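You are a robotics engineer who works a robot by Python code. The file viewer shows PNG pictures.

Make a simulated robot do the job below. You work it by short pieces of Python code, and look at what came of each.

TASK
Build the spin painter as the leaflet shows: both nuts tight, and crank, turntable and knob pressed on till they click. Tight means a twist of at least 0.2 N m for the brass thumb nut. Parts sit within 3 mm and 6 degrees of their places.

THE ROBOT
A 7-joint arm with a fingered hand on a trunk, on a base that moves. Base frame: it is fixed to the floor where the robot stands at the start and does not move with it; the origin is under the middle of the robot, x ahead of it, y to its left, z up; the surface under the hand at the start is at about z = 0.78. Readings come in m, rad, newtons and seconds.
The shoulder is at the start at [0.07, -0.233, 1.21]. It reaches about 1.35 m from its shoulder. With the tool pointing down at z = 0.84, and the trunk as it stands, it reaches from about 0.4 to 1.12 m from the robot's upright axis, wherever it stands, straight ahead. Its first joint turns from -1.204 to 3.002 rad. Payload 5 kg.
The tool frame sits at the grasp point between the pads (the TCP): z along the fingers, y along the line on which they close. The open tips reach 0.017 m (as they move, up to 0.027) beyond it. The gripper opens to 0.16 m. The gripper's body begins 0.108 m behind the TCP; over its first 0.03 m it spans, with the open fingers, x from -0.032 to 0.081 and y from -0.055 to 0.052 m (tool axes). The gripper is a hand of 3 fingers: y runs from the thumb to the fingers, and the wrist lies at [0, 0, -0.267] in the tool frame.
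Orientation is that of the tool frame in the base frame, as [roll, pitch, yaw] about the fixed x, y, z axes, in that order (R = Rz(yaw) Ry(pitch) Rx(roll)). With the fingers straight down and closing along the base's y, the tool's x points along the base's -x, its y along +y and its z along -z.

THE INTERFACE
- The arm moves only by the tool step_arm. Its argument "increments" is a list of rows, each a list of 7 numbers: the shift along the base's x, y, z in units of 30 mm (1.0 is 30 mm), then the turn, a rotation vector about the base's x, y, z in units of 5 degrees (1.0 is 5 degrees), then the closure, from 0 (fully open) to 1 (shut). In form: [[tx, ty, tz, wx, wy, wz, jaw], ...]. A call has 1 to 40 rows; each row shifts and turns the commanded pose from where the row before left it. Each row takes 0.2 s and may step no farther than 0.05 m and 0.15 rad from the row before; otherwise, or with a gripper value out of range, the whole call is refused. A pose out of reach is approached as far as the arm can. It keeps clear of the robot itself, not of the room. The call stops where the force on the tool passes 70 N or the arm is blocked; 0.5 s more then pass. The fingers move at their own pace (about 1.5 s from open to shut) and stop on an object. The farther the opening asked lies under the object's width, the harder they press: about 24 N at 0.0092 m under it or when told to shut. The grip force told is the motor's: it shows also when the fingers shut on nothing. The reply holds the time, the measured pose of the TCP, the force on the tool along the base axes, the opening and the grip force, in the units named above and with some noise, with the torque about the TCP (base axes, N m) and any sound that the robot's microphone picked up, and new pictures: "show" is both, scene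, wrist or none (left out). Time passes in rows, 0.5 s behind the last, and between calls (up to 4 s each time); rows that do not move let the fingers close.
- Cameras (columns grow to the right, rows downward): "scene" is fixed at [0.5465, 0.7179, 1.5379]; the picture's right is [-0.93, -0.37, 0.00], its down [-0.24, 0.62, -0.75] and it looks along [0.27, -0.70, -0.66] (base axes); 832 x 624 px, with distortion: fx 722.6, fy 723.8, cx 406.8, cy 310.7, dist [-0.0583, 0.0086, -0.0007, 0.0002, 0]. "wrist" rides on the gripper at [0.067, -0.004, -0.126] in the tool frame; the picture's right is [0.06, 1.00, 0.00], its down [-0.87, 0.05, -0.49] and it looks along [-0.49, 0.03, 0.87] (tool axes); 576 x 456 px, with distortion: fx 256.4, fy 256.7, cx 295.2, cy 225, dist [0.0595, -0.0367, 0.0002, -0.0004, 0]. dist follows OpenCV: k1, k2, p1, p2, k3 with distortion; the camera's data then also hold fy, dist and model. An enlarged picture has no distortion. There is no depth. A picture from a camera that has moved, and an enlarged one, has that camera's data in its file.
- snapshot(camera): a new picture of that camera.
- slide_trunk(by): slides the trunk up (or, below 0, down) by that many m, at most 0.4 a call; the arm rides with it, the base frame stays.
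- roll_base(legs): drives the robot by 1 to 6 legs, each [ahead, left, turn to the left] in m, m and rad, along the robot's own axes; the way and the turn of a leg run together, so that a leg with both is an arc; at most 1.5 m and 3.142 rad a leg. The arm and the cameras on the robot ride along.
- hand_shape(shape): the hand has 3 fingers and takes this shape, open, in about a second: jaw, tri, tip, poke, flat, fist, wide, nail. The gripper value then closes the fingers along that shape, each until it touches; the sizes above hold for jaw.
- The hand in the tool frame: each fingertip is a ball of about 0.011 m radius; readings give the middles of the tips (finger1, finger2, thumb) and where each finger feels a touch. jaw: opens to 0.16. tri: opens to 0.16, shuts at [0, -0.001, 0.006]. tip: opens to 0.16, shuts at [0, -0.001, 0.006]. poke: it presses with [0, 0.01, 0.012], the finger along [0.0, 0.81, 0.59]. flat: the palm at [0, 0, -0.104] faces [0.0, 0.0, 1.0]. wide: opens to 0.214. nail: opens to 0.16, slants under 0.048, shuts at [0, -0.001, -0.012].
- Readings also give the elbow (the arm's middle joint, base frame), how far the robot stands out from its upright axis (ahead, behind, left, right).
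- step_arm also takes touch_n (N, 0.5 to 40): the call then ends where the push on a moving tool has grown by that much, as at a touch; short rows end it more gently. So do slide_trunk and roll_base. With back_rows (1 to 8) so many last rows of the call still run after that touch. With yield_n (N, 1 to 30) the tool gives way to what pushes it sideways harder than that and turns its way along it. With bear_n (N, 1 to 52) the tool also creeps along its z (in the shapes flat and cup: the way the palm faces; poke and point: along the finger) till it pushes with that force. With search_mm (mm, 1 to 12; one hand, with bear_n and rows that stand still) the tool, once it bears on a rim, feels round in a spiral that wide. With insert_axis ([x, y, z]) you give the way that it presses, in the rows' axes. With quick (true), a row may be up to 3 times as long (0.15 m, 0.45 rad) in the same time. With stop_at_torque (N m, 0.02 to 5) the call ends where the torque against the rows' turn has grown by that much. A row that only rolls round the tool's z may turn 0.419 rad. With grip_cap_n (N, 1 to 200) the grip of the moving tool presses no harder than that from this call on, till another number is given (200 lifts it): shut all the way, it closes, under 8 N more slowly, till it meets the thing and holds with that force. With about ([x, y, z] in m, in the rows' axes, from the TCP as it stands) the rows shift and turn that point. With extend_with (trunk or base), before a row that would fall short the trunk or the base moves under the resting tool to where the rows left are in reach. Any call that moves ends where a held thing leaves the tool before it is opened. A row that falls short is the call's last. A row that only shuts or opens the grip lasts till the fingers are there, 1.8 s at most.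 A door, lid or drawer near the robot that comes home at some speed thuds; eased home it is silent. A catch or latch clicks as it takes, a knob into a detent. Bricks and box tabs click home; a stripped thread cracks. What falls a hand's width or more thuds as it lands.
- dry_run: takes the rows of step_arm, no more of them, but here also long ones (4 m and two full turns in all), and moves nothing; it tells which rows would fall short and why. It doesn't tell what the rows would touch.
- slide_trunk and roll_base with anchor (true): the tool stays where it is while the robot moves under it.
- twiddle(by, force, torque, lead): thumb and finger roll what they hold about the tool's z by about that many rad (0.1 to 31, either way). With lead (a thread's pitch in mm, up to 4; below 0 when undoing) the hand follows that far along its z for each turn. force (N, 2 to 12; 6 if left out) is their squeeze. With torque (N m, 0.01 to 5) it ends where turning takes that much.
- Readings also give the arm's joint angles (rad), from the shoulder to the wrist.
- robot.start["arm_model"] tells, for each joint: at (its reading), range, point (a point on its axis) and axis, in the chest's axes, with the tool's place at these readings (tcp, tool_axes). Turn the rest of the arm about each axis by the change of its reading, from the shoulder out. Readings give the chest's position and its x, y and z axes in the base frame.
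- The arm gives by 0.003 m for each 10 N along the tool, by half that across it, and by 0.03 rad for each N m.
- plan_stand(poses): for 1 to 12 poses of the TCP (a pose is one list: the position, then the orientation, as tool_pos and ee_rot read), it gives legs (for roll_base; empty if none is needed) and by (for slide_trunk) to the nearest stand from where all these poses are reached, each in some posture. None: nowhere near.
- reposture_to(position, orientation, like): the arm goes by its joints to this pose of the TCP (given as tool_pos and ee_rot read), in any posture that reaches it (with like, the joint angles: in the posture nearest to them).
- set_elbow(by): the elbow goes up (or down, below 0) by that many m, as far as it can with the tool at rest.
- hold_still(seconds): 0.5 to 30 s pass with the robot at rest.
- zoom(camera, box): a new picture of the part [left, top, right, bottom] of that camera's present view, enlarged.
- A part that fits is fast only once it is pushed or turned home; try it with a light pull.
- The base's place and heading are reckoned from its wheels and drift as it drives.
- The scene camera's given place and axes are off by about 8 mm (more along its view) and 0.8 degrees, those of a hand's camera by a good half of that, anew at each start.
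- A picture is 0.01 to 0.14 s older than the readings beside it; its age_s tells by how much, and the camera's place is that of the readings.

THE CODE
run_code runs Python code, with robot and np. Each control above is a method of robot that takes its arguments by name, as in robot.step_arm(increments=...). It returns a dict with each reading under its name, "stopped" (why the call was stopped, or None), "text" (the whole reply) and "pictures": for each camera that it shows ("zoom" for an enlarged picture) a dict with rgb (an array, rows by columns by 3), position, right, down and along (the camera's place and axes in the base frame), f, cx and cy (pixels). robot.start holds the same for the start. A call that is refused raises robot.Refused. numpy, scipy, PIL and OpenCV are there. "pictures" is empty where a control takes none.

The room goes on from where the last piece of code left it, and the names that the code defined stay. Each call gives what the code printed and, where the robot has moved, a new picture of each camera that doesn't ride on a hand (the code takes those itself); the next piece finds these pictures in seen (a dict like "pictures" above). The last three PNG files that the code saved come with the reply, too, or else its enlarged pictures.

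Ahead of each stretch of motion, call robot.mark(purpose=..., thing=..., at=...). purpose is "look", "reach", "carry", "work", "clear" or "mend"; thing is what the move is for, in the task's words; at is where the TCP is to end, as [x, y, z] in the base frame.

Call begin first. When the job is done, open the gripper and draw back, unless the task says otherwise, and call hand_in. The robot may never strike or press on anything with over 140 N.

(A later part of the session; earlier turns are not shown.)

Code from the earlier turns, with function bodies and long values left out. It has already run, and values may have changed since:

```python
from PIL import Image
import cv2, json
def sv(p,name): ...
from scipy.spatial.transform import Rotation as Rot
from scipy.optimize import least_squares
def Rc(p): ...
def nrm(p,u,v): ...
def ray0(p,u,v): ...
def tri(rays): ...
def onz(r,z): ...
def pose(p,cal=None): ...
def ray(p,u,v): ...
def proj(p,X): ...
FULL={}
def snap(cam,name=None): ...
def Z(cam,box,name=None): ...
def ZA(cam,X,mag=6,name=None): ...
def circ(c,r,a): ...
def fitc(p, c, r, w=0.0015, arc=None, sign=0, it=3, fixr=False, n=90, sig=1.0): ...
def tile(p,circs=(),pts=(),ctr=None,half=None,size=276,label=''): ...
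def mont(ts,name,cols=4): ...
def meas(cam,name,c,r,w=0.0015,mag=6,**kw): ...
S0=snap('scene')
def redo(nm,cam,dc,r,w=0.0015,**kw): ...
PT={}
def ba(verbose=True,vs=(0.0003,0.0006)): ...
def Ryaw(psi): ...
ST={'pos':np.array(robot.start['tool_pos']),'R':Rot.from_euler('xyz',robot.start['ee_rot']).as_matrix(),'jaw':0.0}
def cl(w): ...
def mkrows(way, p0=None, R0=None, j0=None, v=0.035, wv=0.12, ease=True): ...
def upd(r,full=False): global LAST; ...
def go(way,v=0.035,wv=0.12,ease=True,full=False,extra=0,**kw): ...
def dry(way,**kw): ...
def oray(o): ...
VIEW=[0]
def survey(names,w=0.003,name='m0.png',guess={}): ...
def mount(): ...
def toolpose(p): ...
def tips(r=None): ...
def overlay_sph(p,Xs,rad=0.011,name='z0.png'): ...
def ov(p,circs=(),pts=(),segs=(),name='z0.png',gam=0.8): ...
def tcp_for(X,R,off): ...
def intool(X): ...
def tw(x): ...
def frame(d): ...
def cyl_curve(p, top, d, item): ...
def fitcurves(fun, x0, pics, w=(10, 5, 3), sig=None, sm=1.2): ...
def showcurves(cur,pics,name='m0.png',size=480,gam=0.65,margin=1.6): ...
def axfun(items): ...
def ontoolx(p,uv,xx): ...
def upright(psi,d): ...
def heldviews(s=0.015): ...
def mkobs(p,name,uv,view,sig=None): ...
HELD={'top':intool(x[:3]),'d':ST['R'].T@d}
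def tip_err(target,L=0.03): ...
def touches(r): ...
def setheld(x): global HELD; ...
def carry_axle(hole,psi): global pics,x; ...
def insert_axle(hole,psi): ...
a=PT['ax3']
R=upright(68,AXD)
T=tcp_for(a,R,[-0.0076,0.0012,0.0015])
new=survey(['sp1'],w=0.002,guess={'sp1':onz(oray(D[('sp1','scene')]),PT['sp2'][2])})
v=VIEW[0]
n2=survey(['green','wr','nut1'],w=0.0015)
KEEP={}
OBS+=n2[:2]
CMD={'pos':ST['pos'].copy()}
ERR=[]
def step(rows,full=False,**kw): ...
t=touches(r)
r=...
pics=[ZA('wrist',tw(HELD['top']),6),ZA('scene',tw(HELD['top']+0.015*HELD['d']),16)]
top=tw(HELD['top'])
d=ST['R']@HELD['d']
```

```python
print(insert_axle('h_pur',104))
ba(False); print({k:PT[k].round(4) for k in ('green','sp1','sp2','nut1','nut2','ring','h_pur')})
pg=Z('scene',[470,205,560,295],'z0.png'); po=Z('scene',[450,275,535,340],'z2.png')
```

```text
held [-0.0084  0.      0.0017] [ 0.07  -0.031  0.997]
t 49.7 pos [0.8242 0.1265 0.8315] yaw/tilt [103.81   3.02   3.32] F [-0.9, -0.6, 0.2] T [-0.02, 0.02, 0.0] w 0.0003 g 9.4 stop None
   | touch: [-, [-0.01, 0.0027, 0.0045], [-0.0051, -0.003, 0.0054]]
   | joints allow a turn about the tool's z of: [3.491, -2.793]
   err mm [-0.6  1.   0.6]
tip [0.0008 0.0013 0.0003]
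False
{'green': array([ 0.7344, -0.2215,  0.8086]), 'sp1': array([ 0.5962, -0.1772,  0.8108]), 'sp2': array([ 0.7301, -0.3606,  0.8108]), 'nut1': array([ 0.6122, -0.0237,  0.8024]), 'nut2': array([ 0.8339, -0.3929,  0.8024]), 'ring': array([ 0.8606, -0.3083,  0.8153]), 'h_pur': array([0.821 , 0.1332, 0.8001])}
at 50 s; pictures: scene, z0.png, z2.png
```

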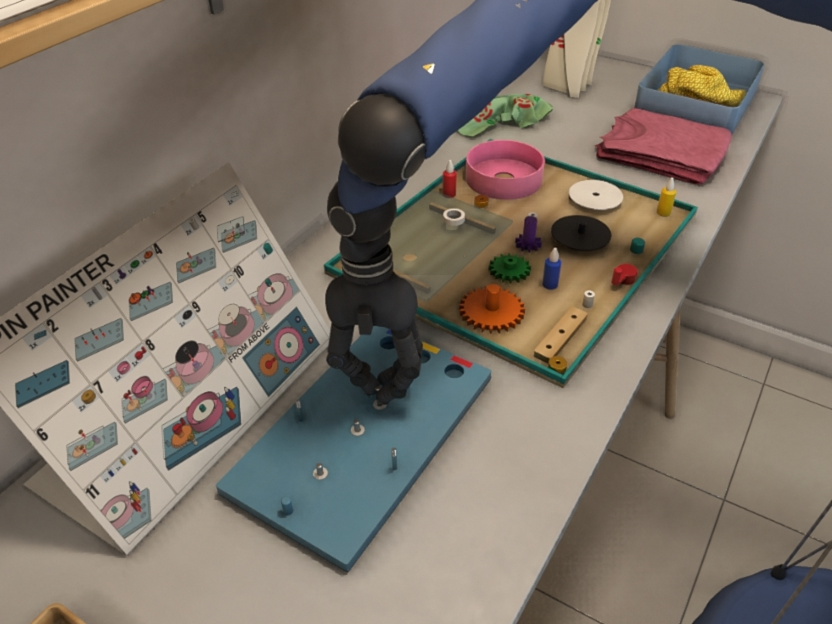

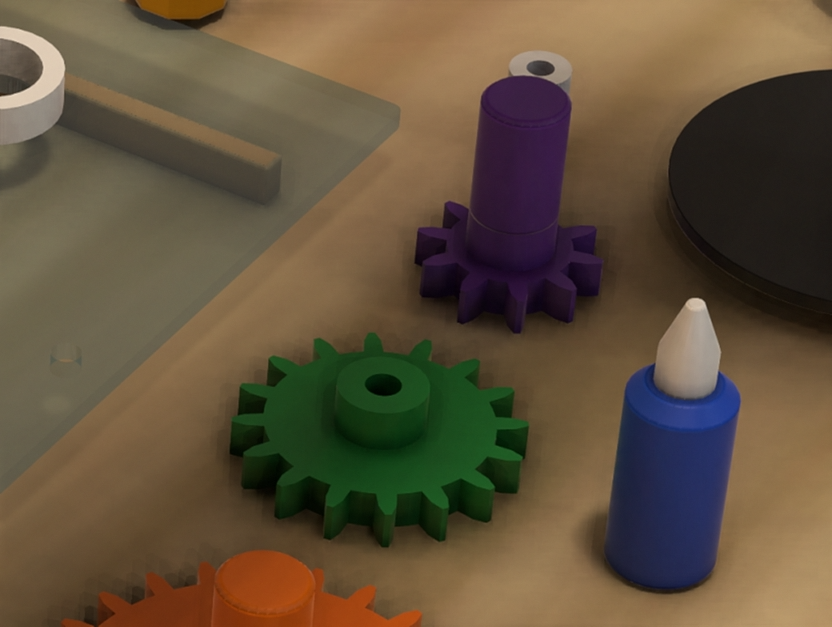

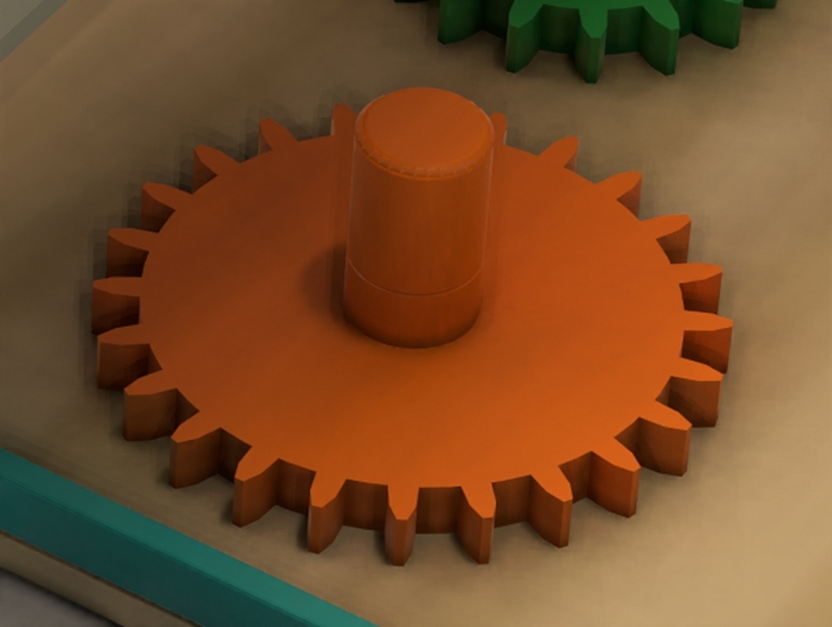

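```python
pics=[ZA('wrist',tw(HELD['top']),6),ZA('scene',tw(HELD['top']+0.015*HELD['d']),16)]
items=[(0,('rim',0.0002,0.0031,0,360)),(0,('side',1,0.004,0.02,0.004)),(1,('rim',0.0002,0.003,-200,20)),(1,('side',-1,0.005,0.027,0.004)),(1,('rim',0.0288,0.004,60,170))]
f=axfun(items); x,sd,e=fitcurves(f,[*tw(HELD['top']),0,0,0,0],pics,w=(8,5,3),sig=np.array([.01,.01,.01,.1,.1,.0003,.0003]))
print(x.round(4),sd.round(4),e); showcurves(f(x),pics,size=550)
x2=x.copy(); x2[:2]+=x[5:7]; setheld(x2); print(tip_err(PT['h_pur']))
```

```text
[ 0.8219  0.1348  0.8305 -0.0397  0.0096  0.0001 -0.0001] [0.0001 0.0001 0.0002 0.004  0.0045 0.0002 0.0003] 0.07936406039464527
held [-0.0084  0.0002  0.0016] [ 0.05  -0.001  0.999]
[-0.00026353  0.00170921  0.00045458]
at 50 s; pictures: m0.png
```

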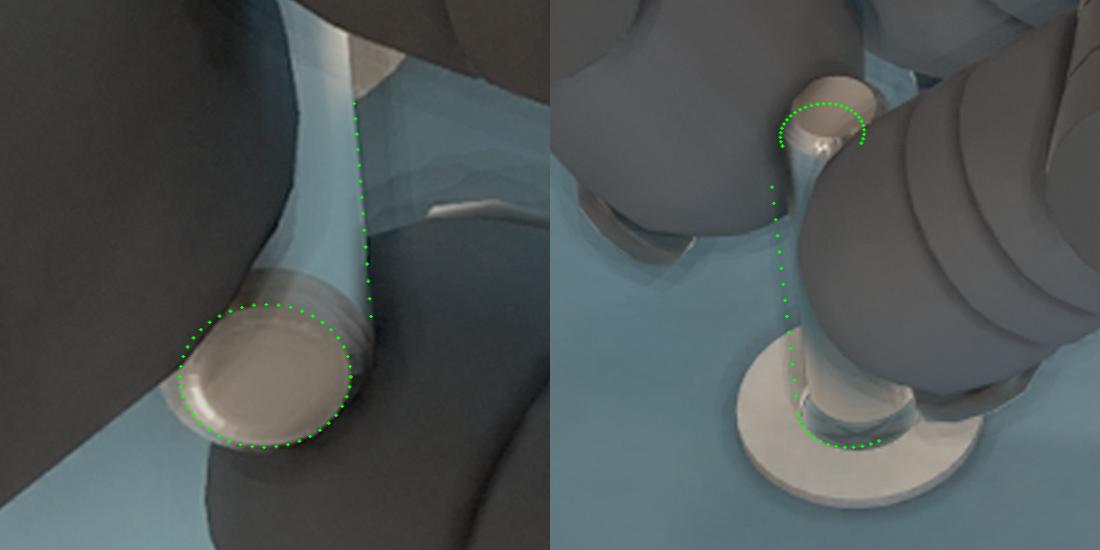

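```python
CMD['R']=upright(104,np.array([0.07,-0.031,0.997])/np.linalg.norm([0.07,-0.031,0.997]))
EST={'e':np.array([-0.0011,0.0002,0.0009]),'r':np.zeros(3)}
MEAS={}
def sync(r,wgt):
    MEAS['pos'],MEAS['R']=ST['pos'].copy(),ST['R'].copy()
    e=0.7*MEAS['pos']+0.3*np.array(r['tool_pos'])-CMD['pos']; er=Rot.from_matrix(MEAS['R']@CMD['R'].T).as_rotvec()
    EST['e']=EST['e']+wgt*(e-EST['e']); EST['r']=EST['r']+wgt*(er-EST['r'])
    ST['pos']=CMD['pos']+EST['e']; ST['R']=Rot.from_rotvec(EST['r']).as_matrix()@CMD['R']
    print('   err mm',(e*1e3).round(1),'mrad',(er*1e3).round(1),'est',ST['pos'].round(4))
def rebase(r):
    CMD['pos']=0.7*ST['pos']+0.3*np.array(r['tool_pos']); CMD['R']=ST['R'].copy(); EST['e']=np.zeros(3); EST['r']=np.zeros(3); ST['pos']=CMD['pos'].copy()
def step(rows,full=False,**kw):
    r=robot.step_arm(increments=rows,**kw); ST['jaw']=rows[-1][6]; upd(r,full)
    if r['stopped'] or any(k in kw for k in('bear_n','yield_n','about')): rebase(r)
    else:
        A=np.array(rows); CMD['pos']=CMD['pos']+0.03*A[:,:3].sum(0)
        for row in A: CMD['R']=Rot.from_rotvec(np.radians(5*row[3:6])).as_matrix()@CMD['R']
        sync(r,0.65 if np.linalg.norm(0.03*A[:,:3].sum(0))>0.06 else 0.3)
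    return r
ST['pos']=CMD['pos']+EST['e']; ST['R']=CMD['R'].copy()
def rel(d,v=0.002,jaw=None,extra=0,**kw): return go([(ST['pos']+np.array(d,float),None,jaw)],v=v,ease=False,extra=extra,**kw)
r=rel([0,0,-0.011],touch_n=3)
p=ZA('scene',PT['h_pur']+[0,0,0.01],12); ov(p,[(PT['h_pur']+[0,0,0.020],0.003),(PT['h_pur'],0.009)],name='z1.png',gam=0.7);
```

```text
t 51.3 pos [0.8247 0.1271 0.8212] yaw/tilt [103.73   3.     3.22] F [0.9, 0.8, 0.5] T [-0.01, 0.0, 0.02] w 0.0003 g 10.2 stop None
   | touch: [-, [-0.0094, 0.0033, 0.0054], [-0.0053, -0.0026, 0.0049]]
   | joints allow a turn about the tool's z of: [3.491, -2.793]
   err mm [-0.4  1.5  1. ] mrad [-4.5  5.6 -3. ] est [0.8239 0.1261 0.8208]
at 51 s; pictures: scene, z1.png
```

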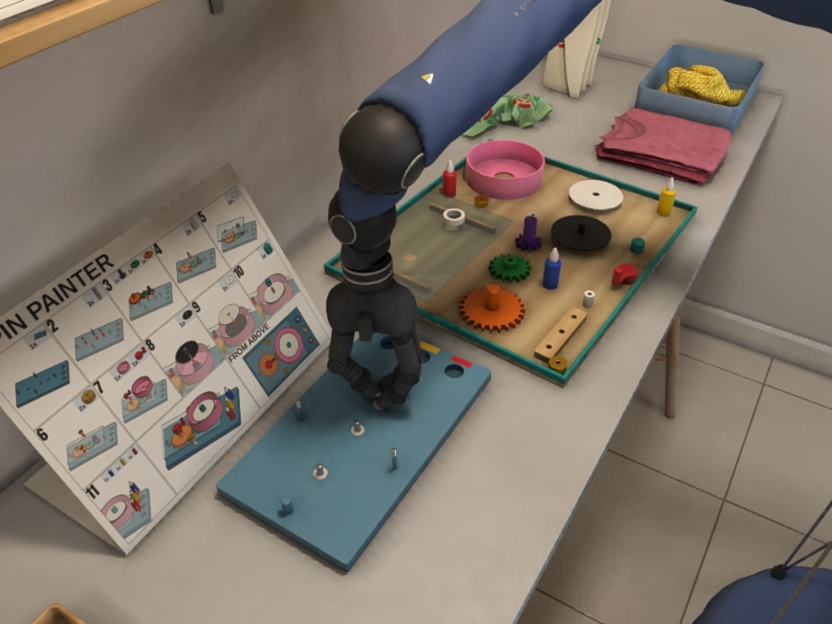

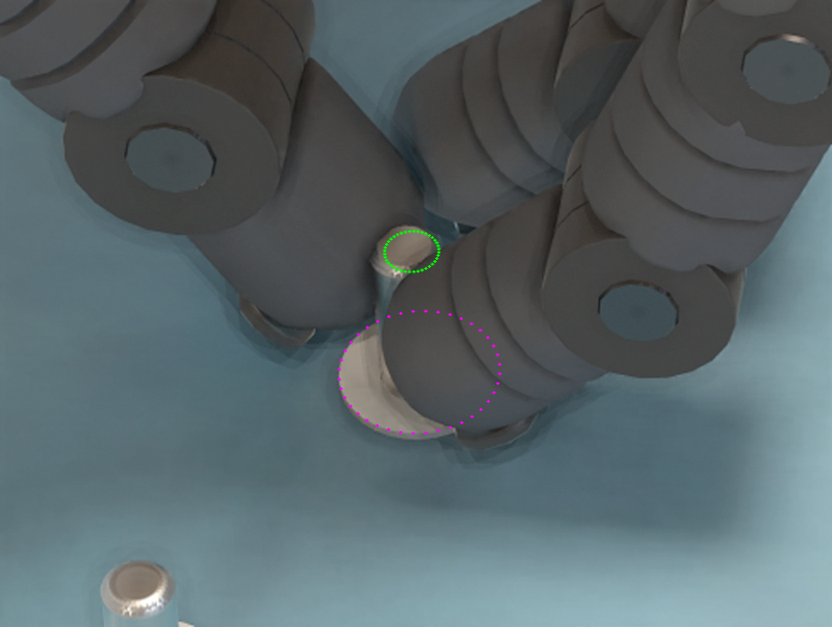

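```python
def gearfit(p,uvs,N,z):
    Q=np.array([onz(ray(p,*uv),z) for uv in uvs])[:,:2]
    so=least_squares(lambda x:np.linalg.norm(Q-x[:2],axis=1)-x[2],[*Q.mean(0),0.03]); c=so.x[:2]
    a=np.arctan2(*(Q-c).T[::-1]); ph=np.angle(np.exp(1j*N*a).mean())/N
    k=np.round((a-ph)*N/2/np.pi)
    so=least_squares(lambda x:(Q-x[:2]-x[2]*np.c_[np.cos(x[3]+k*2*np.pi/N),np.sin(x[3]+k*2*np.pi/N)]).ravel(),[*c,so.x[2],ph])
    return so.x[:2].round(4),round(so.x[2],4),round(np.degrees(so.x[3]),2),round(np.abs(so.fun).mean()*1e3,2)
gt=[(373,334),(426,341),(475,360),(511,390),(528,424),(523,457),(493,487),(444,505),(386,511),(329,504),(279,483),(244,452),(232,418),(241,385),(272,357),(317,340)]
pt=[(448,203),(418,230),(423,265),(461,291),(517,297),(573,287),(601,261),(596,227)]
ot=[(340,104),(264,120),(198,146),(146,184),(108,232),(93,285),(99,341),(127,393),(174,439),(237,478),(315,505),(400,516),(487,514),(567,498),(635,466),(689,425),(722,375),(733,322),(721,268),(689,216),(638,172),(573,137),(501,114)]
for z in (0.796,0.797,0.798,0.799): print(z,gearfit(pg,gt,16,z),gearfit(pg,pt,10,z),gearfit(po,ot,24,z))
def zon(p,uv,xy):
    o,d=ray(p,*uv); t=((np.array(xy[:2])-o[:2])@d[:2])/(d[:2]@d[:2]); X=o+t*d; return round(X[2],4),round(np.linalg.norm(X[:2]-xy[:2]),4)
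for z in (0.797,0.7985):
    cp=gearfit(pg,pt,10,z)[0]; co=gearfit(po,ot,24,z)[0]
    print('purple top',zon(pg,(526,100),cp),'orange top',zon(po,(424,127),co))
print(onz(ray(po,400,516),0.797),zon(po,(397,565),onz(ray(po,400,516),0.797)))
```

```text
0.796 (array([ 0.7348, -0.2237]), np.float64(0.0348), np.float64(-4.58), np.float64(0.29)) (array([ 0.7227, -0.3034]), np.float64(0.0229), np.float64(2.73), np.float64(0.45)) (array([ 0.7344, -0.114 ]), np.float64(0.0511), np.float64(-0.63), np.float64(0.22))
0.797 (array([ 0.7345, -0.2224]), np.float64(0.0347), np.float64(-4.58), np.float64(0.29)) (array([ 0.7225, -0.302 ]), np.float64(0.0229), np.float64(2.73), np.float64(0.45)) (array([ 0.7342, -0.1129]), np.float64(0.051), np.float64(-0.63), np.float64(0.22))
0.798 (array([ 0.7343, -0.2211]), np.float64(0.0347), np.float64(-4.58), np.float64(0.29)) (array([ 0.7222, -0.3006]), np.float64(0.0229), np.float64(2.73), np.float64(0.45)) (array([ 0.7339, -0.1118]), np.float64(0.051), np.float64(-0.63), np.float64(0.22))
0.799 (array([ 0.734 , -0.2199]), np.float64(0.0346), np.float64(-4.58), np.float64(0.29)) (array([ 0.722 , -0.2992]), np.float64(0.0228), np.float64(2.73), np.float64(0.45)) (array([ 0.7337, -0.1106]), np.float64(0.0509), np.float64(-0.63), np.float64(0.22))
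purple top (np.float64(0.8403), np.float64(0.0002)) orange top (np.float64(0.8338), np.float64(0.0002))
purple top (np.float64(0.8418), np.float64(0.0001)) orange top (np.float64(0.8352), np.float64(0.0002))
[ 0.72203073 -0.06376213  0.797     ] (np.float64(0.7865), np.float64(0.0002))
at 51 s; pictures: none, as the robot has not moved
```

```python
pl=Z('scene',[238,303,322,402],'z0.png')
```

```text
at 51 s; pictures: z0.png
```

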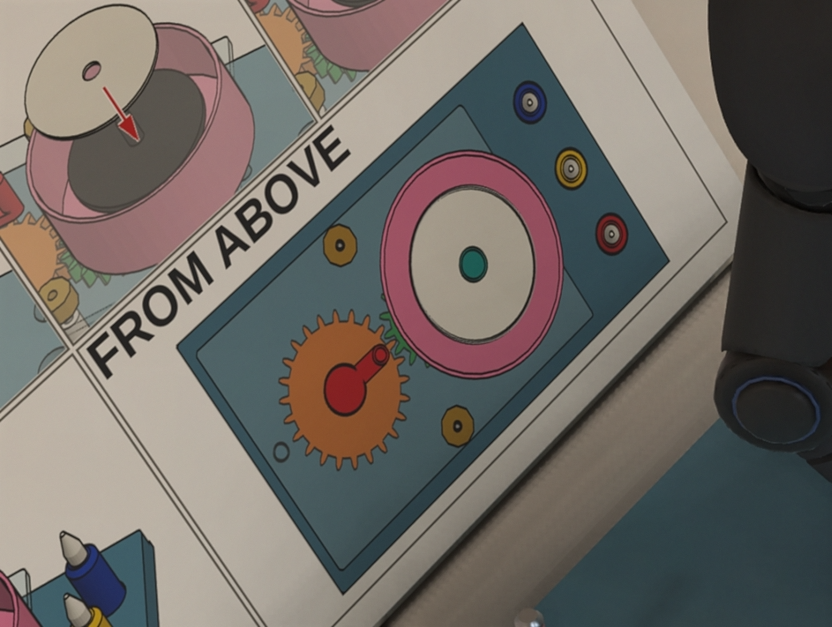

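```python
ax_=(PT['h_pur']-PT['h_org'])[:2]; ax_/=np.linalg.norm(ax_); ay_=np.array([-ax_[1],ax_[0]]); print('axis angle',np.degrees(np.arctan2(*ax_[::-1])))
def toplate(X): v=np.array(X[:2])-PT['h_grn'][:2]; return np.array([v@ax_,v@ay_]).round(4)
def fromplate(u,v,z): return np.r_[PT['h_grn'][:2]+u*ax_+v*ay_,z]
PT['studN']=onz(oray([o for o in OBS if o['name']=='studN'][0]),PT['studF'][2])
for k in ('h_org','h_pur','wr','wy','wb','studF','studN'): print(k,toplate(PT[k]),PT[k].round(4))
cs=[onz(ray(S0,*uv),0.799) for uv in ((217.5,486),(346,563),(491,370),(376,321))]
print([toplate(c) for c in cs])
src=np.float32([(176,347),(343,594),(670,261),(523,23)]); sc=3200
cp=np.array([toplate(c) for c in cs]); u0,u1=cp[:2,0].mean(),cp[2:,0].mean(); v1,v0=cp[[0,3],1].mean(),cp[[1,2],1].mean(); print(u0,u1,v0,v1)
dst=np.float32([((u-u0)*sc+40,(v1-v)*sc+40) for u,v in ((u0,v1),(u0,v0),(u1,v0),(u1,v1))])
Hh=cv2.getPerspectiveTransform(src,dst); im=cv2.warpPerspective(pl['rgb'],Hh,(int((u1-u0)*sc+80),int((v1-v0)*sc+80)),flags=cv2.INTER_CUBIC)
Image.fromarray((255*(im/255.)**0.7).astype(np.uint8)).save('m0.png')
```

```text
axis angle -101.42470102916074
h_org [-0.08  0.  ] [0.8472 0.2626 0.8001]
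h_pur [0.052 0.   ] [0.821  0.1332 0.8001]
wr [ 0.158 -0.055] [0.7461 0.0402 0.7992]
wy [0.158 0.   ] [0.8    0.0293 0.7991]
wb [0.158 0.055] [0.8539 0.0184 0.7991]
studF [-0.025   0.0742] [0.9089 0.1941 0.8377]
studN [-0.0248 -0.0738] [0.7639 0.2231 0.8377]
[array([-0.1618,  0.0962]), array([-0.1615, -0.0978]), array([ 0.1866, -0.0984]), array([0.1875, 0.0979])]
-0.16165000000000002 0.18705 -0.09809999999999999 0.09705
at 51 s; pictures: m0.png
```

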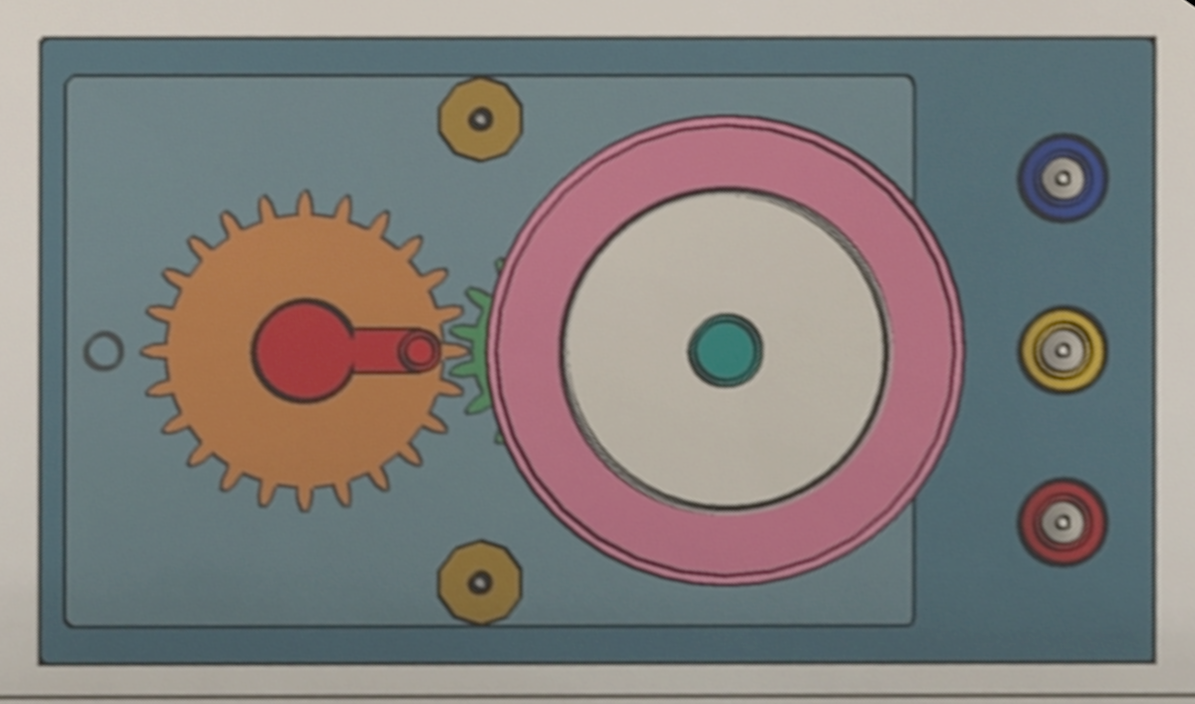

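```python
robot.mark(purpose='clear',thing='third axle',at=(ST['pos']+[0,0,0.03]).tolist())
r=step([[0,0,0.001/0.03,0,0,0,cl(0.016)],[0,0,0,0,0,0,cl(0.016)]])
PUR=np.array([0.7223,-0.301,0.841]); R=Ryaw(92); T=tcp_for([PUR[0],PUR[1],0.824],R,[0,0.003,0])
robot.mark(purpose='reach',thing='purple gear',at=T.tolist())
p0=ST['pos']
r=go([(p0+[0,0,0.025],None,None,0.015),(np.r_[(p0+0.15*(T-p0))[:2],0.88],None,cl(0.02)),(np.r_[(p0+0.95*(T-p0))[:2],0.885],R,cl(0.04)),(T+[0,0,0.04],R,None,0.02),(T,R,None,0.014)],v=0.042,extra=1)
print(r['fingertips'],intool(PUR))
h=PT['h_pur']; p=ZA('scene',h+[0,0,0.01],16); ov(p,[(h+[0,0,z],0.003) for z in (0.017,0.019,0.021)]+[(h,0.009)],name='z1.png',gam=0.8)
ov(ZA('wrist',PUR-[0,0,0.02],3),[(PUR,0.0105),([PUR[0],PUR[1],0.7977],0.0233)],name='z0.png',gam=0.7);
```

```text
t 52.2 pos [0.8249 0.1274 0.8214] yaw/tilt [103.76   2.98   3.19] F [-0.1, 0.2, -0.5] T [-0.05, 0.01, 0.02] w 0.0116 g 0.1 stop None
   | joints allow a turn about the tool's z of: [3.491, -2.793]
   err mm [-0.2  1.8  0.4] mrad [-5.1  5.1 -2.5] est [0.8241 0.1265 0.8216]
t 56.2 pos [ 0.7253 -0.3023  0.8245] yaw/tilt [92.12  0.02 -0.02] F [-0.2, 0.1, -0.7] T [-0.03, 0.01, -0.02] w 0.04 g 0.1 stop None
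   | joints allow a turn about the tool's z of: [3.491, -2.443]
   err mm [-0.8 -0.2  1.2] mrad [-2.1  3.5  0.3] est [ 0.7252 -0.3017  0.8243]
[[0.0141, 0.0312, 0.0063], [-0.016, 0.0296, 0.0055], [0.0005, -0.0322, 0.0052]] [-0.00076346  0.00292345 -0.01669523]
at 56 s; pictures: scene, z1.png, z0.png
```

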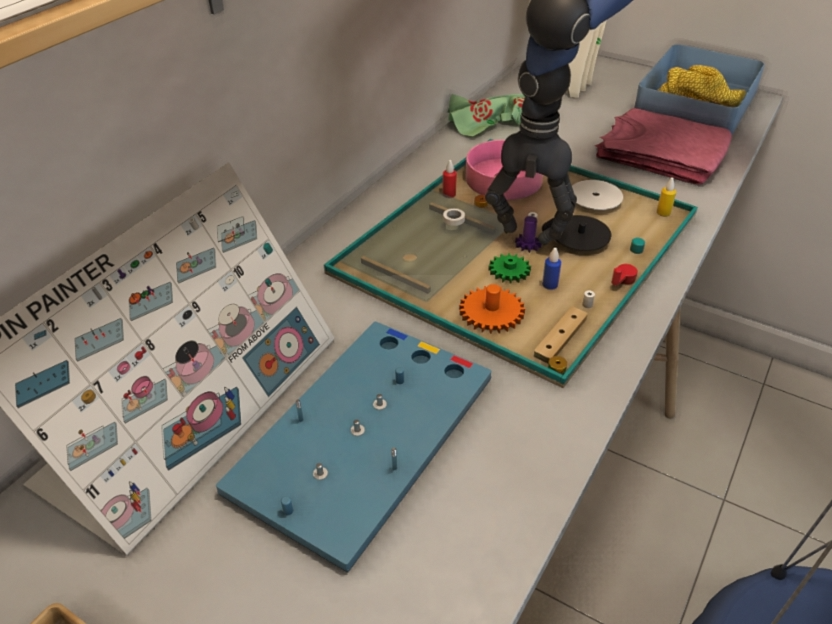

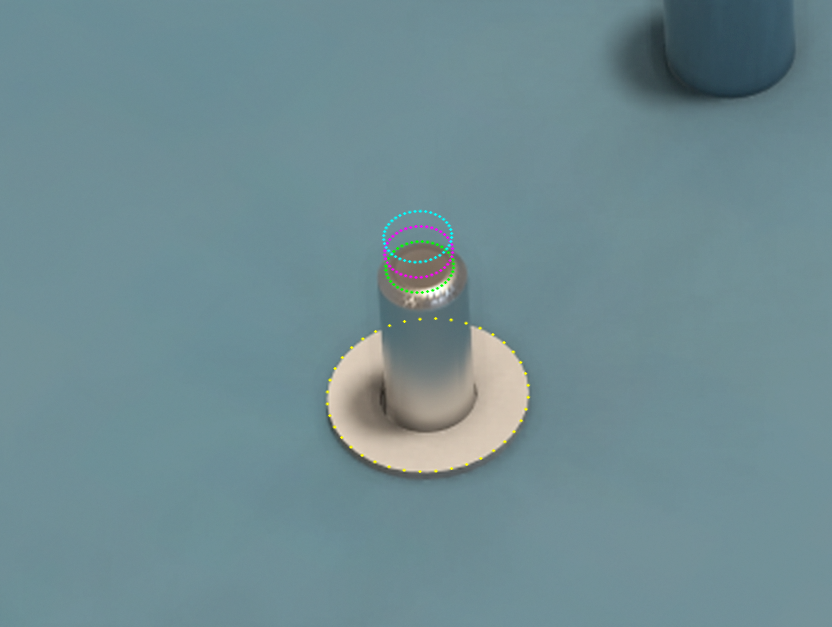

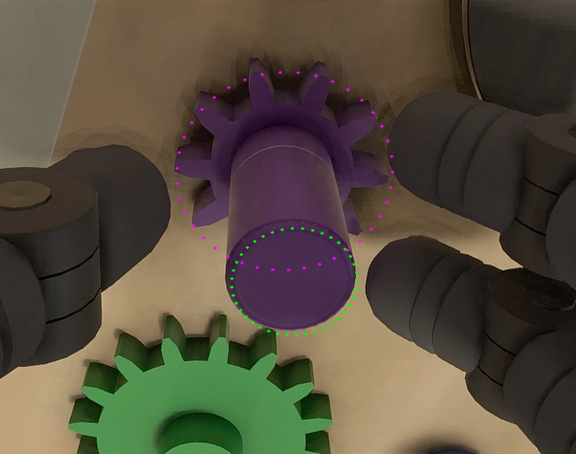

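```python
AXT={}; ts=[]
for k in ('h_pur','h_grn','h_org'):
    p=ZA('scene',PT[k]+[0,0,0.01],16); pics=[p]
    def f(x,k=k):
        top=np.r_[x[:2],PT[k][2]+0.017]; d=np.array([x[2],x[3],-1.])
        return [(0,cyl_curve(p,top,d,it)) for it in (('side',1,0.003,0.014,0.004),('side',-1,0.003,0.014,0.004),('rim',0.0003,0.0031,-150,-30),('rim',0.0168,0.004,30,150))]
    x,sd,e=fitcurves(f,[*PT[k][:2],0,0],pics,w=(8,4,3),sig=np.array([.002,.002,.03,.03]))
    AXT[k]=np.r_[x[:2],PT[k][2]+0.017]; print(k,((x[:2]-PT[k][:2])*1e3).round(2),x[2:].round(3),e)
    showcurves(f(x),pics,'t.png',size=300); ts.append(np.array(Image.open('t.png')))
mont(ts,'m0.png',3)
snap('wrist','w0.png'); KEEP['atpur']=FULL['wrist']
r=step([[0,0,0,0,0,0,1.0]],grip_cap_n=12); print(r['fingertips'])
ov(ZA('wrist',PUR-[0,0,0.02],3),[(PUR,0.0105),([PUR[0],PUR[1],0.7977],0.0233)],name='z0.png',gam=0.7);
```

```text
h_pur [-0.08 -0.33] [-0.028  0.067] 0.045403727877253525
h_grn [ 0.6  -0.12] [-0.045  0.067] 0.06315849300491903
h_org [-0.02  0.07] [-0.031  0.027] 0.04430906020958676
t 58.1 pos [ 0.7253 -0.3022  0.8248] yaw/tilt [92.11 -0.01  0.  ] F [-0.6, -0.2, 0.0] T [0.01, 0.03, -0.01] w 0.0121 g 12.3 stop None
   | mean force: [0.0, -0.01, 0.03]
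   | touch: [[0.0081, 0.0109, 0.0053], [-0.0091, 0.0116, 0.0062], [-0.0015, -0.0074, 0.0043]]
   | joints allow a turn about the tool's z of: [3.491, -2.443]
   err mm [-0.7 -0.1  1.5] mrad [-1.8  2.9  0.3] est [ 0.7253 -0.3017  0.8244]
[[0.0149, 0.0149, 0.0054], [-0.0149, 0.016, 0.0057], [-0.0003, -0.0165, 0.0039]]
at 58 s; pictures: scene, m0.png, w0.png, z0.png
```

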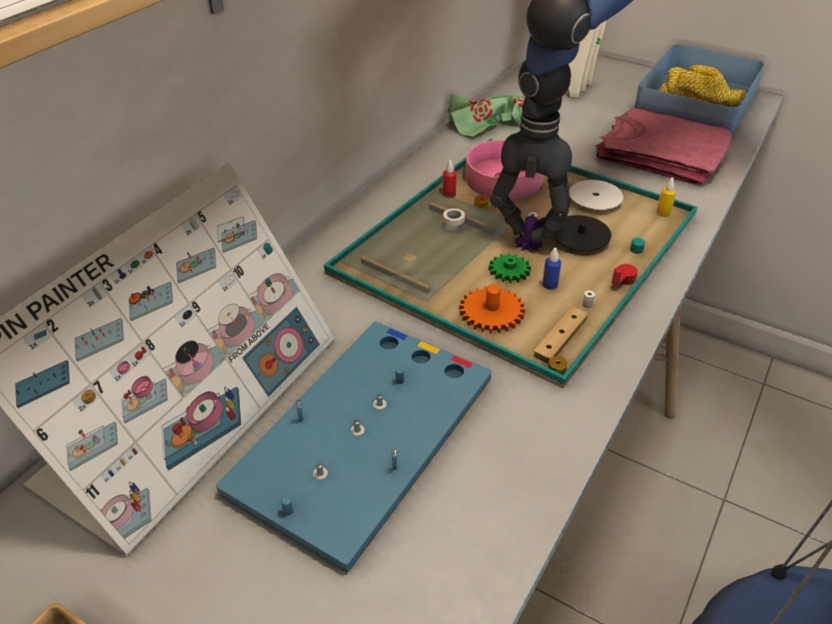

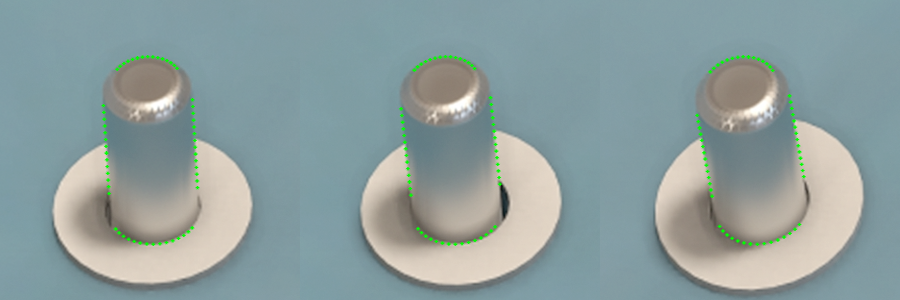

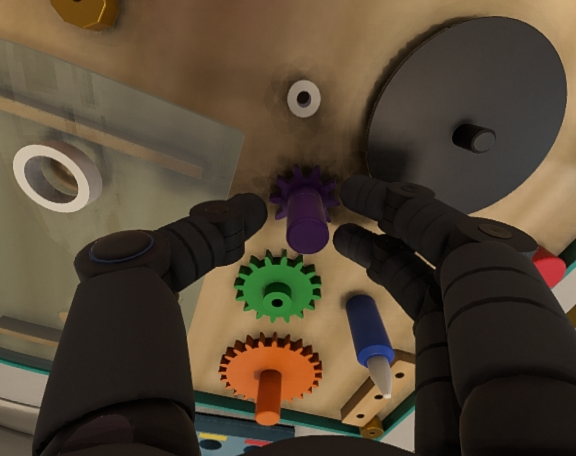

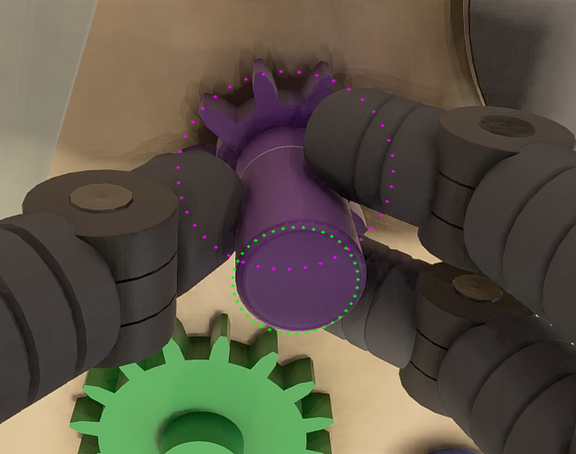

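```python
n2=survey(['green','sp2','ring'],w=0.002)
for o in n2: print(o['name'],(o['c']-PT[o['name']]).round(4),o['r'],o['e'])
KEEP['tt_w']=Z('wrist',[360,10,576,220]); KEEP['ttpin_w']=Z('wrist',[430,100,526,176]); KEEP['covc_w']=Z('wrist',[160,90,280,190])
HELD={'top':intool(PUR+[-0.0008,-0.0005,0]),'d':np.array([0,-0.005,1.])}; LEN=0.0535
robot.mark(purpose='carry',thing='purple gear',at=[0.824,0.133,0.837])
R=upright(95.85,HELD['d']); T=tcp_for(AXT['h_pur']+[0,0,0.004],R,HELD['top']+LEN*HELD['d']); p0=ST['pos']; print(T)
r=go([(p0+[0,0,0.02],None,None,0.012),(np.r_[(p0+0.04*(T-p0))[:2],0.888],None,None,0.025),(np.r_[(p0+0.93*(T-p0))[:2],0.888],R),(T+[0,0,0.012],R,None,0.018),(T,R,None,0.01)],v=0.04,extra=1)
top=tw(HELD['top']); d=ST['R']@HELD['d']
pics=[ZA('wrist',top+0.02*d,4),ZA('scene',top+0.03*d,9)]
for p,n in zip(pics,('z0.png','z1.png')): ov(p,[(top,0.0105),(top+0.0435*d,0.0233),(AXT['h_pur'],0.004)],name=n,gam=0.6)
```

```text
green [ 0.0006 -0.0007  0.    ] 0.004349506265305149 1.2162752905388232e-05
sp2 [ 0.0007 -0.0008  0.    ] 0.003569044682178506 5.7007091415234735e-06
ring [ 0.0009 -0.0002  0.    ] 0.018953636230612376 2.4133059707378765e-05
[0.8246185  0.13289263 0.85799638]
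t 62.1 pos [0.8234 0.1337 0.8565] yaw/tilt [95.74  0.34  0.07] F [0.0, -0.6, -0.7] T [-0.03, 0.02, -0.01] w 0.012 g 12.2 stop None
   | touch: [[0.0079, 0.0115, 0.0063], [-0.0085, 0.0113, 0.0057], [-0.0011, -0.0069, 0.0042]]
   | joints allow a turn about the tool's z of: [3.316, -2.967]
   err mm [-1.8  0.8 -0.4] mrad [-0.6  3.9 -2.1] est [0.8239 0.1334 0.8569]
at 62 s; pictures: scene, m0.png, z0.png, z1.png
```

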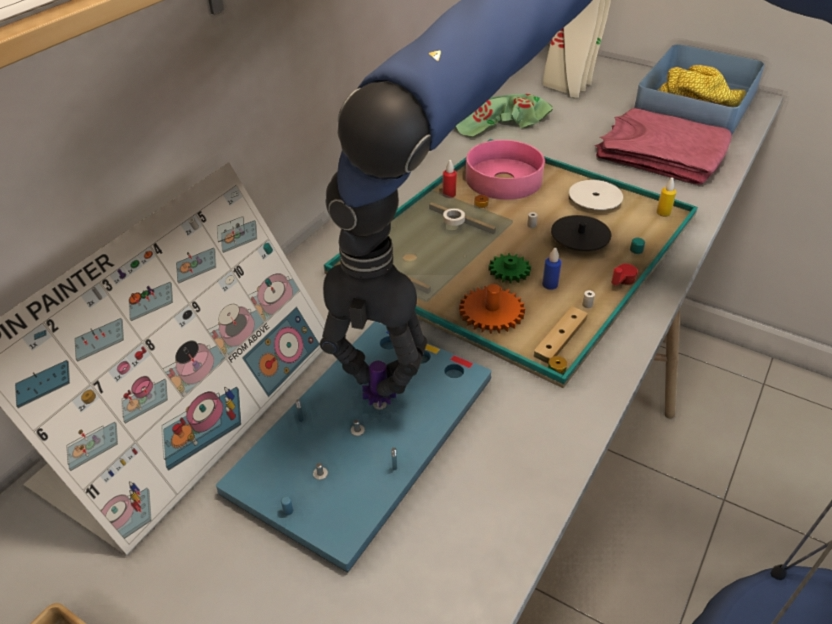

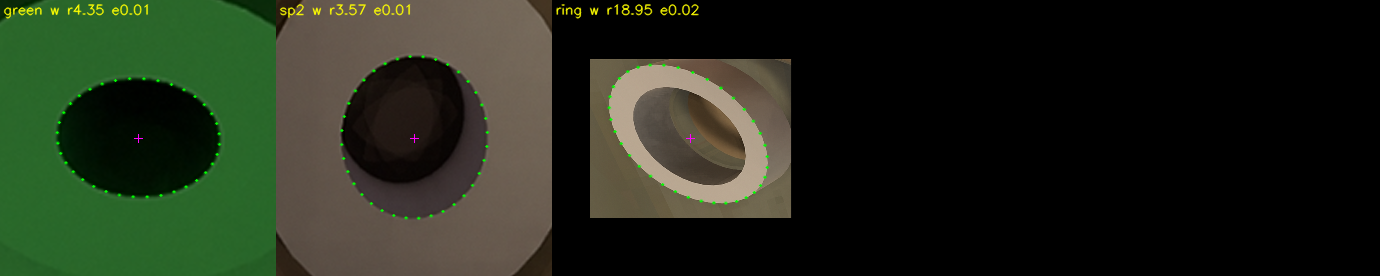

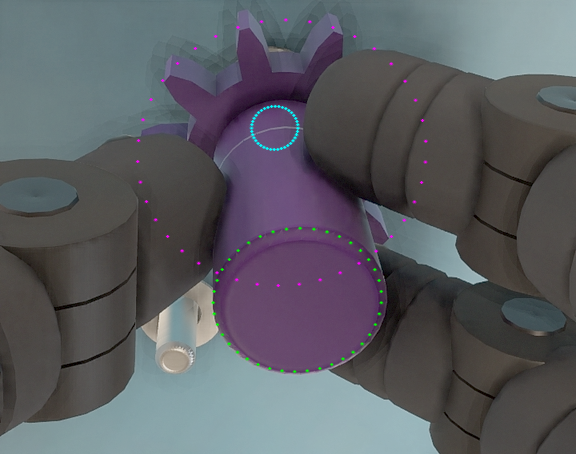

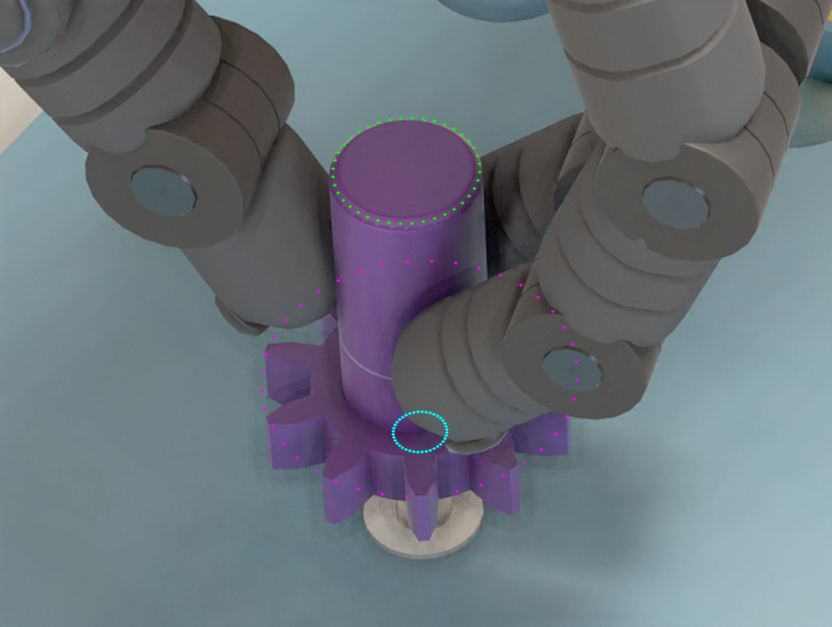

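```python
for o in n2: pass
OBS+=n2
def gearpose(pics,obs,N,Rt,x0,lm=(),show=True,tsig=0.05):
    # obs: (pic, (u,v), s below the top, radius or 0); x = top xyz, tilt xy, phase, wrist offset xyz, dRt
    def pt(x,s,r,k):
        d=np.array([x[3],x[4],-1.]); d/=np.linalg.norm(d); a=x[5]+k*2*np.pi/N; e=np.array([np.cos(a),np.sin(a),0]); e-=d*(e@d)
        return x[:3]+s*d+(r+x[9]*(r>0))*e/np.linalg.norm(e)
    def pr(i,X,x): return proj(pics[i],X-(x[6:9] if pics[i]['cam']=='wrist' else 0))
    x=np.r_[x0,0,0,0,0]
    for it in range(2):
        ks=[int(np.argmin([np.linalg.norm(pr(i,pt(x,s,r,k),x)-uv) for k in range(N)])) for i,uv,s,r in obs]
        mm=[np.linalg.norm(x[:3]-pose(p)[0])/p['f'] for p in pics]
        def res(x):
            o=[(pr(i,pt(x,s,r,k),x)-uv)*mm[i]/0.00025 for (i,uv,s,r),k in zip(obs,ks)]
            o+=[(pr(i,X,x)-uv)*mm[i]/0.0003 for i,uv,X in lm]
            return np.r_[np.concatenate(o),x[6:9]/0.0007,x[9]/0.0005,(x[3:5]-x0[3:5])/tsig]
        so=least_squares(res,x,x_scale=1e-3,loss='soft_l1'); x=so.x
    sd=np.sqrt(np.diag(np.linalg.inv(so.jac.T@so.jac)))
    print('top',x[:3].round(4),'tilt',x[3:5].round(4),'phase',round(np.degrees(x[5])%(360/N),2),'woff',(x[6:9]*1e3).round(1),'dR',round(x[9]*1e3,2),'sd',(sd[:6]*1e3).round(1),'rms',np.sqrt(np.mean(so.fun**2)).round(2))
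    return x
Rt=0.0233
obs=[(1,(407,169),0,0),(0,(301,305),0,0)]+[(1,uv,0.0435,Rt) for uv in[(266,350),(270,417),(327,474),(424,491),(516,464)]]+[(1,uv,0.0535,Rt) for uv in[(267,397),(273,466),(329,520),(424,539),(517,512),(568,450)]]+[(0,uv,0.0435,Rt) for uv in[(168,79),(245,36),(339,38)]]+[(0,uv,0.0535,Rt) for uv in[(170,56),(244,11),(333,13)]]
x=gearpose(pics,obs,10,Rt,np.r_[top,0,0,np.radians(6.58)],lm=[(0,(176,358),AXT['h_grn'])])
setheld(x); print(tip_err(AXT['h_pur'],LEN))
```

```text
top [0.82   0.1336 0.8743] tilt [0.0067 0.0114] phase 6.68 woff [0.3 0.5 0.1] dR -0.28 sd [0.2 0.4 0.4 4.4 7.1 5.5] rms 0.94
held [-0.0006  0.004  -0.0173] [-0.009 -0.013  1.   ]
[-0.0005621   0.00130047  0.00373802]
at 62 s; pictures: none, as the robot has not moved
```

```python
def curyaw(): return Rot.from_matrix(ST['R']@Ryaw(0).T).as_euler('zyx',degrees=True)[0]
def fixR(dpsi=0):
    v=ST['R']@HELD['d']; ax=np.cross(v,[0,0,-1.]); s=np.linalg.norm(ax)
    return Rot.from_euler('z',dpsi,degrees=True).as_matrix()@Rot.from_rotvec(ax/max(s,1e-12)*np.arcsin(s)).as_matrix()@ST['R']
def seat(target,L,depth,dpsi=0,touch=4,gap=0.0012,v=0.003,over=0.002):
    R=fixR(dpsi); T=tcp_for(np.array(target)+[0,0,gap],R,HELD['top']+L*HELD['d'])
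    rows=mkrows([(T,R)],v=0.003,wv=0.05,ease=False); j=rows[-1][6]
    rows+=mkrows([(T-[0,0,0.004],None,None,0.0015),(T-[0,0,gap+depth+over],None,None,v)],p0=T,R0=R,ease=False)
    r=step(rows,touch_n=touch); print('tip',tip_err(target,L).round(4)); return r
r=seat(AXT['h_pur'],LEN,0.017)
top=tw(HELD['top']); ov(ZA('scene',top-[0,0,0.035],9),[(top,0.0105),(PT['h_pur']+[0,0,0.0],0.023),(PT['h_pur']+[0,0,0.01],0.023)],name='z1.png',gam=0.6);
```

```text
t 64.5 pos [0.8248 0.1317 0.8362] yaw/tilt [96.16  0.73 -0.58] F [0.0, -0.5, 2.2] T [0.01, 0.0, 0.02] w 0.0121 g 12.4 stop None
   | touch: [[0.0079, 0.0116, 0.0059], [-0.0091, 0.0107, 0.0054], [-0.0003, -0.007, 0.0045]]
   | joints allow a turn about the tool's z of: [3.316, -2.967]
   err mm [-1.3  0.1  2.1] mrad [-0.4  4.   5.2] est [0.8247 0.1323 0.8348]
tip [ 0.     -0.0001 -0.0184]
at 64 s; pictures: scene, z1.png
```

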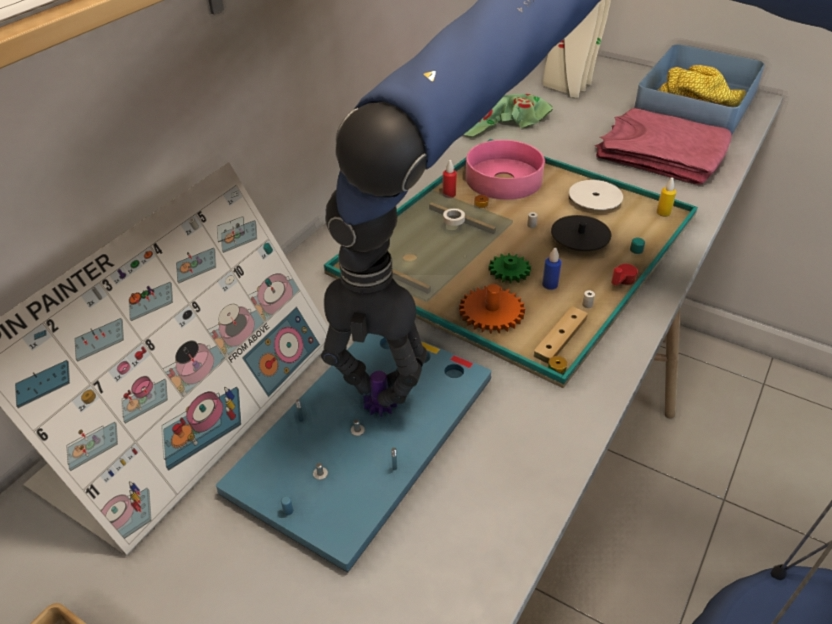

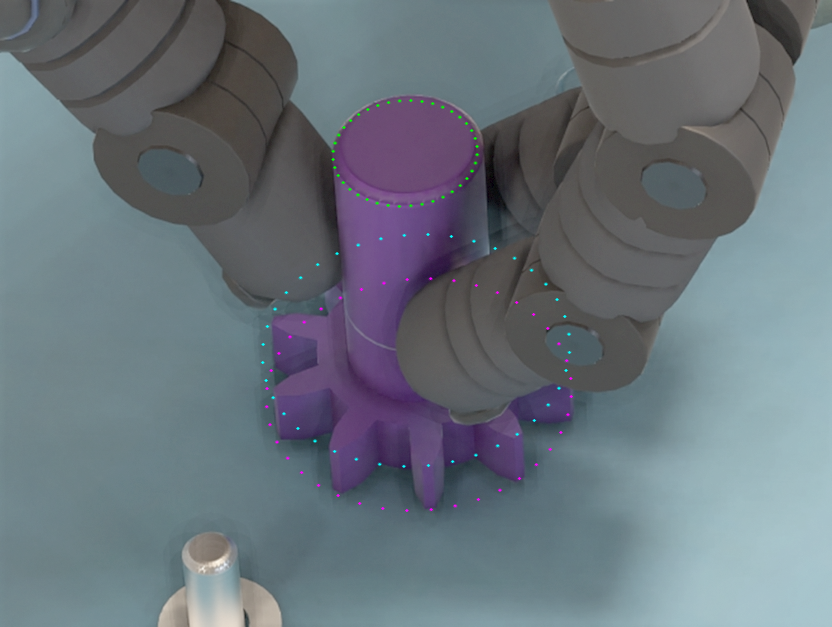

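```python
ba(False,vs=(0.0006,0.001)); print({k:PT[k].round(4) for k in ('green','sp1','sp2','nut1','nut2','ring','h_pur','h_grn','h_org')})
FL=0.7875
BLUE=onz(ray(pg,662,555),FL); print('blue',BLUE,zon(pg,(695,303),BLUE),zon(pg,(682,397),BLUE))
ov(KEEP['blue_w'],[(BLUE,0.013),(BLUE+[0,0,0.05],0.013),(BLUE+[0,0,0.075],0.002)],name='z0.png')
Z('scene',[540,170,700,300],'z1.png');
```

```text
{'green': array([ 0.7348, -0.2216,  0.8085]), 'sp1': array([ 0.5964, -0.1773,  0.8106]), 'sp2': array([ 0.7305, -0.361 ,  0.8106]), 'nut1': array([ 0.6123, -0.0237,  0.8023]), 'nut2': array([ 0.8345, -0.3931,  0.8023]), 'ring': array([ 0.861 , -0.3081,  0.8156]), 'h_pur': array([0.8211, 0.1334, 0.8001]), 'h_grn': array([0.8314, 0.1844, 0.8001]), 'h_org': array([0.8472, 0.2628, 0.8001])}
blue [ 0.6622745  -0.20708888  0.7875    ] (np.float64(0.8604), np.float64(0.0008)) (np.float64(0.8339), np.float64(0.0007))
at 64 s; pictures: z0.png, z1.png
```

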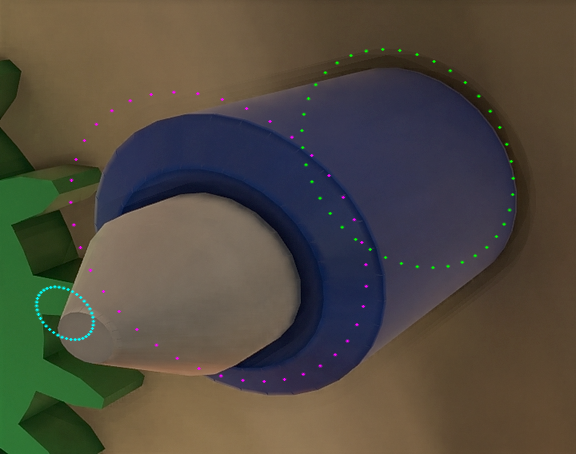

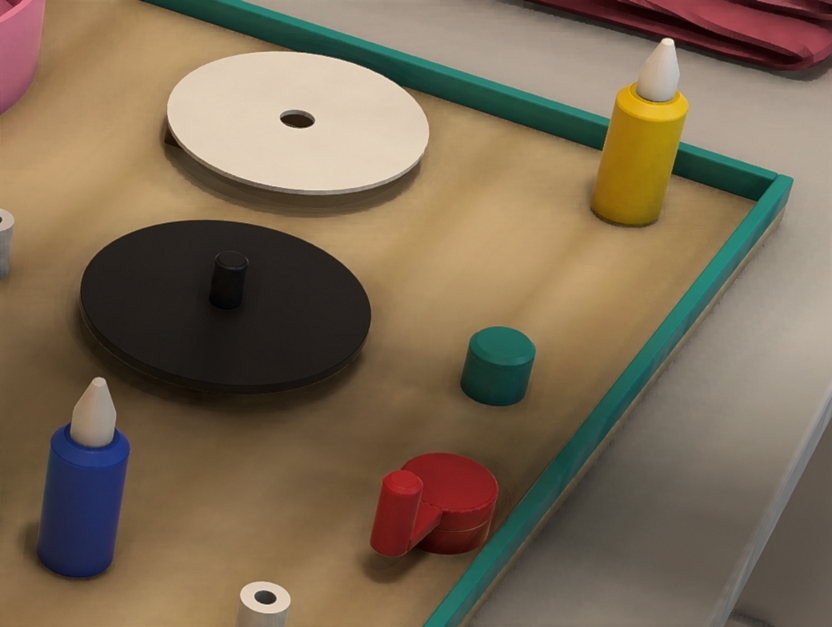

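```python
robot.mark(purpose='clear',thing='purple gear',at=(ST['pos']+[0,0,0.05]).tolist())
r=step([[0,0,0.0005/0.03,0,0,0,cl(0.03)],[0,0,0,0,0,0,cl(0.03)]])
G=PT['green']; R=Ryaw(122); T=tcp_for([G[0],G[1],0.8215],R,[0,0.0035,0])
robot.mark(purpose='reach',thing='green gear',at=(T-[0,0,0.005]).tolist())
p0=ST['pos']
r=go([(p0+[0,0,0.045],None,None,0.02),(np.r_[(p0+0.12*(T-p0))[:2],0.895],None),(np.r_[(p0+0.95*(T-p0))[:2],0.895],R),(T+[0,0,0.05],R,None,0.025),(T,R,None,0.016)],v=0.042,extra=1)
print(r['fingertips'],intool(G))
o,t=meas('wrist','green',G,0.00435,w=0.002,sign=1); print('seen - map',(o['c']-G).round(4))
ov(ZA('wrist',G,3),[(G,0.011)],name='z0.png',gam=0.7); PURS=ZA('scene',PT['h_pur']+[0,0,0.02],10); ov(PURS,[(PT['h_pur']+[0,0,0.01],0.023),(PT['h_pur']+[0,0,0.0535],0.0105)],name='z1.png',gam=0.6);
```

```text
t 65.8 pos [0.8255 0.1334 0.8366] yaw/tilt [96.08  0.69 -0.38] F [0.1, 0.4, -0.4] T [0.01, -0.01, 0.01] w 0.0321 g 0.1 stop None
   | joints allow a turn about the tool's z of: [3.316, -2.967]
   err mm [-0.6  1.5  1.9] mrad [3.  3.3 3.8] est [0.825  0.1327 0.8356]
t 69.5 pos [ 0.7381 -0.2197  0.8218] yaw/tilt [122.02  -0.16   0.02] F [0.4, 0.6, -0.6] T [-0.02, -0.02, 0.02] w 0.0321 g 0.1 stop None
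   | joints allow a turn about the tool's z of: [4.014, -2.094]
   err mm [-1.   0.6  1.3] mrad [-1.   0.5  1.9] est [ 0.7378 -0.2199  0.8216]
[[0.015, 0.0263, 0.0061], [-0.0149, 0.0251, 0.0057], [0.0, -0.0272, 0.0039]] [-0.00015254  0.00355843  0.01310698]
seen - map [0.001  0.0002 0.    ]
at 70 s; pictures: scene, z0.png, z1.png
```

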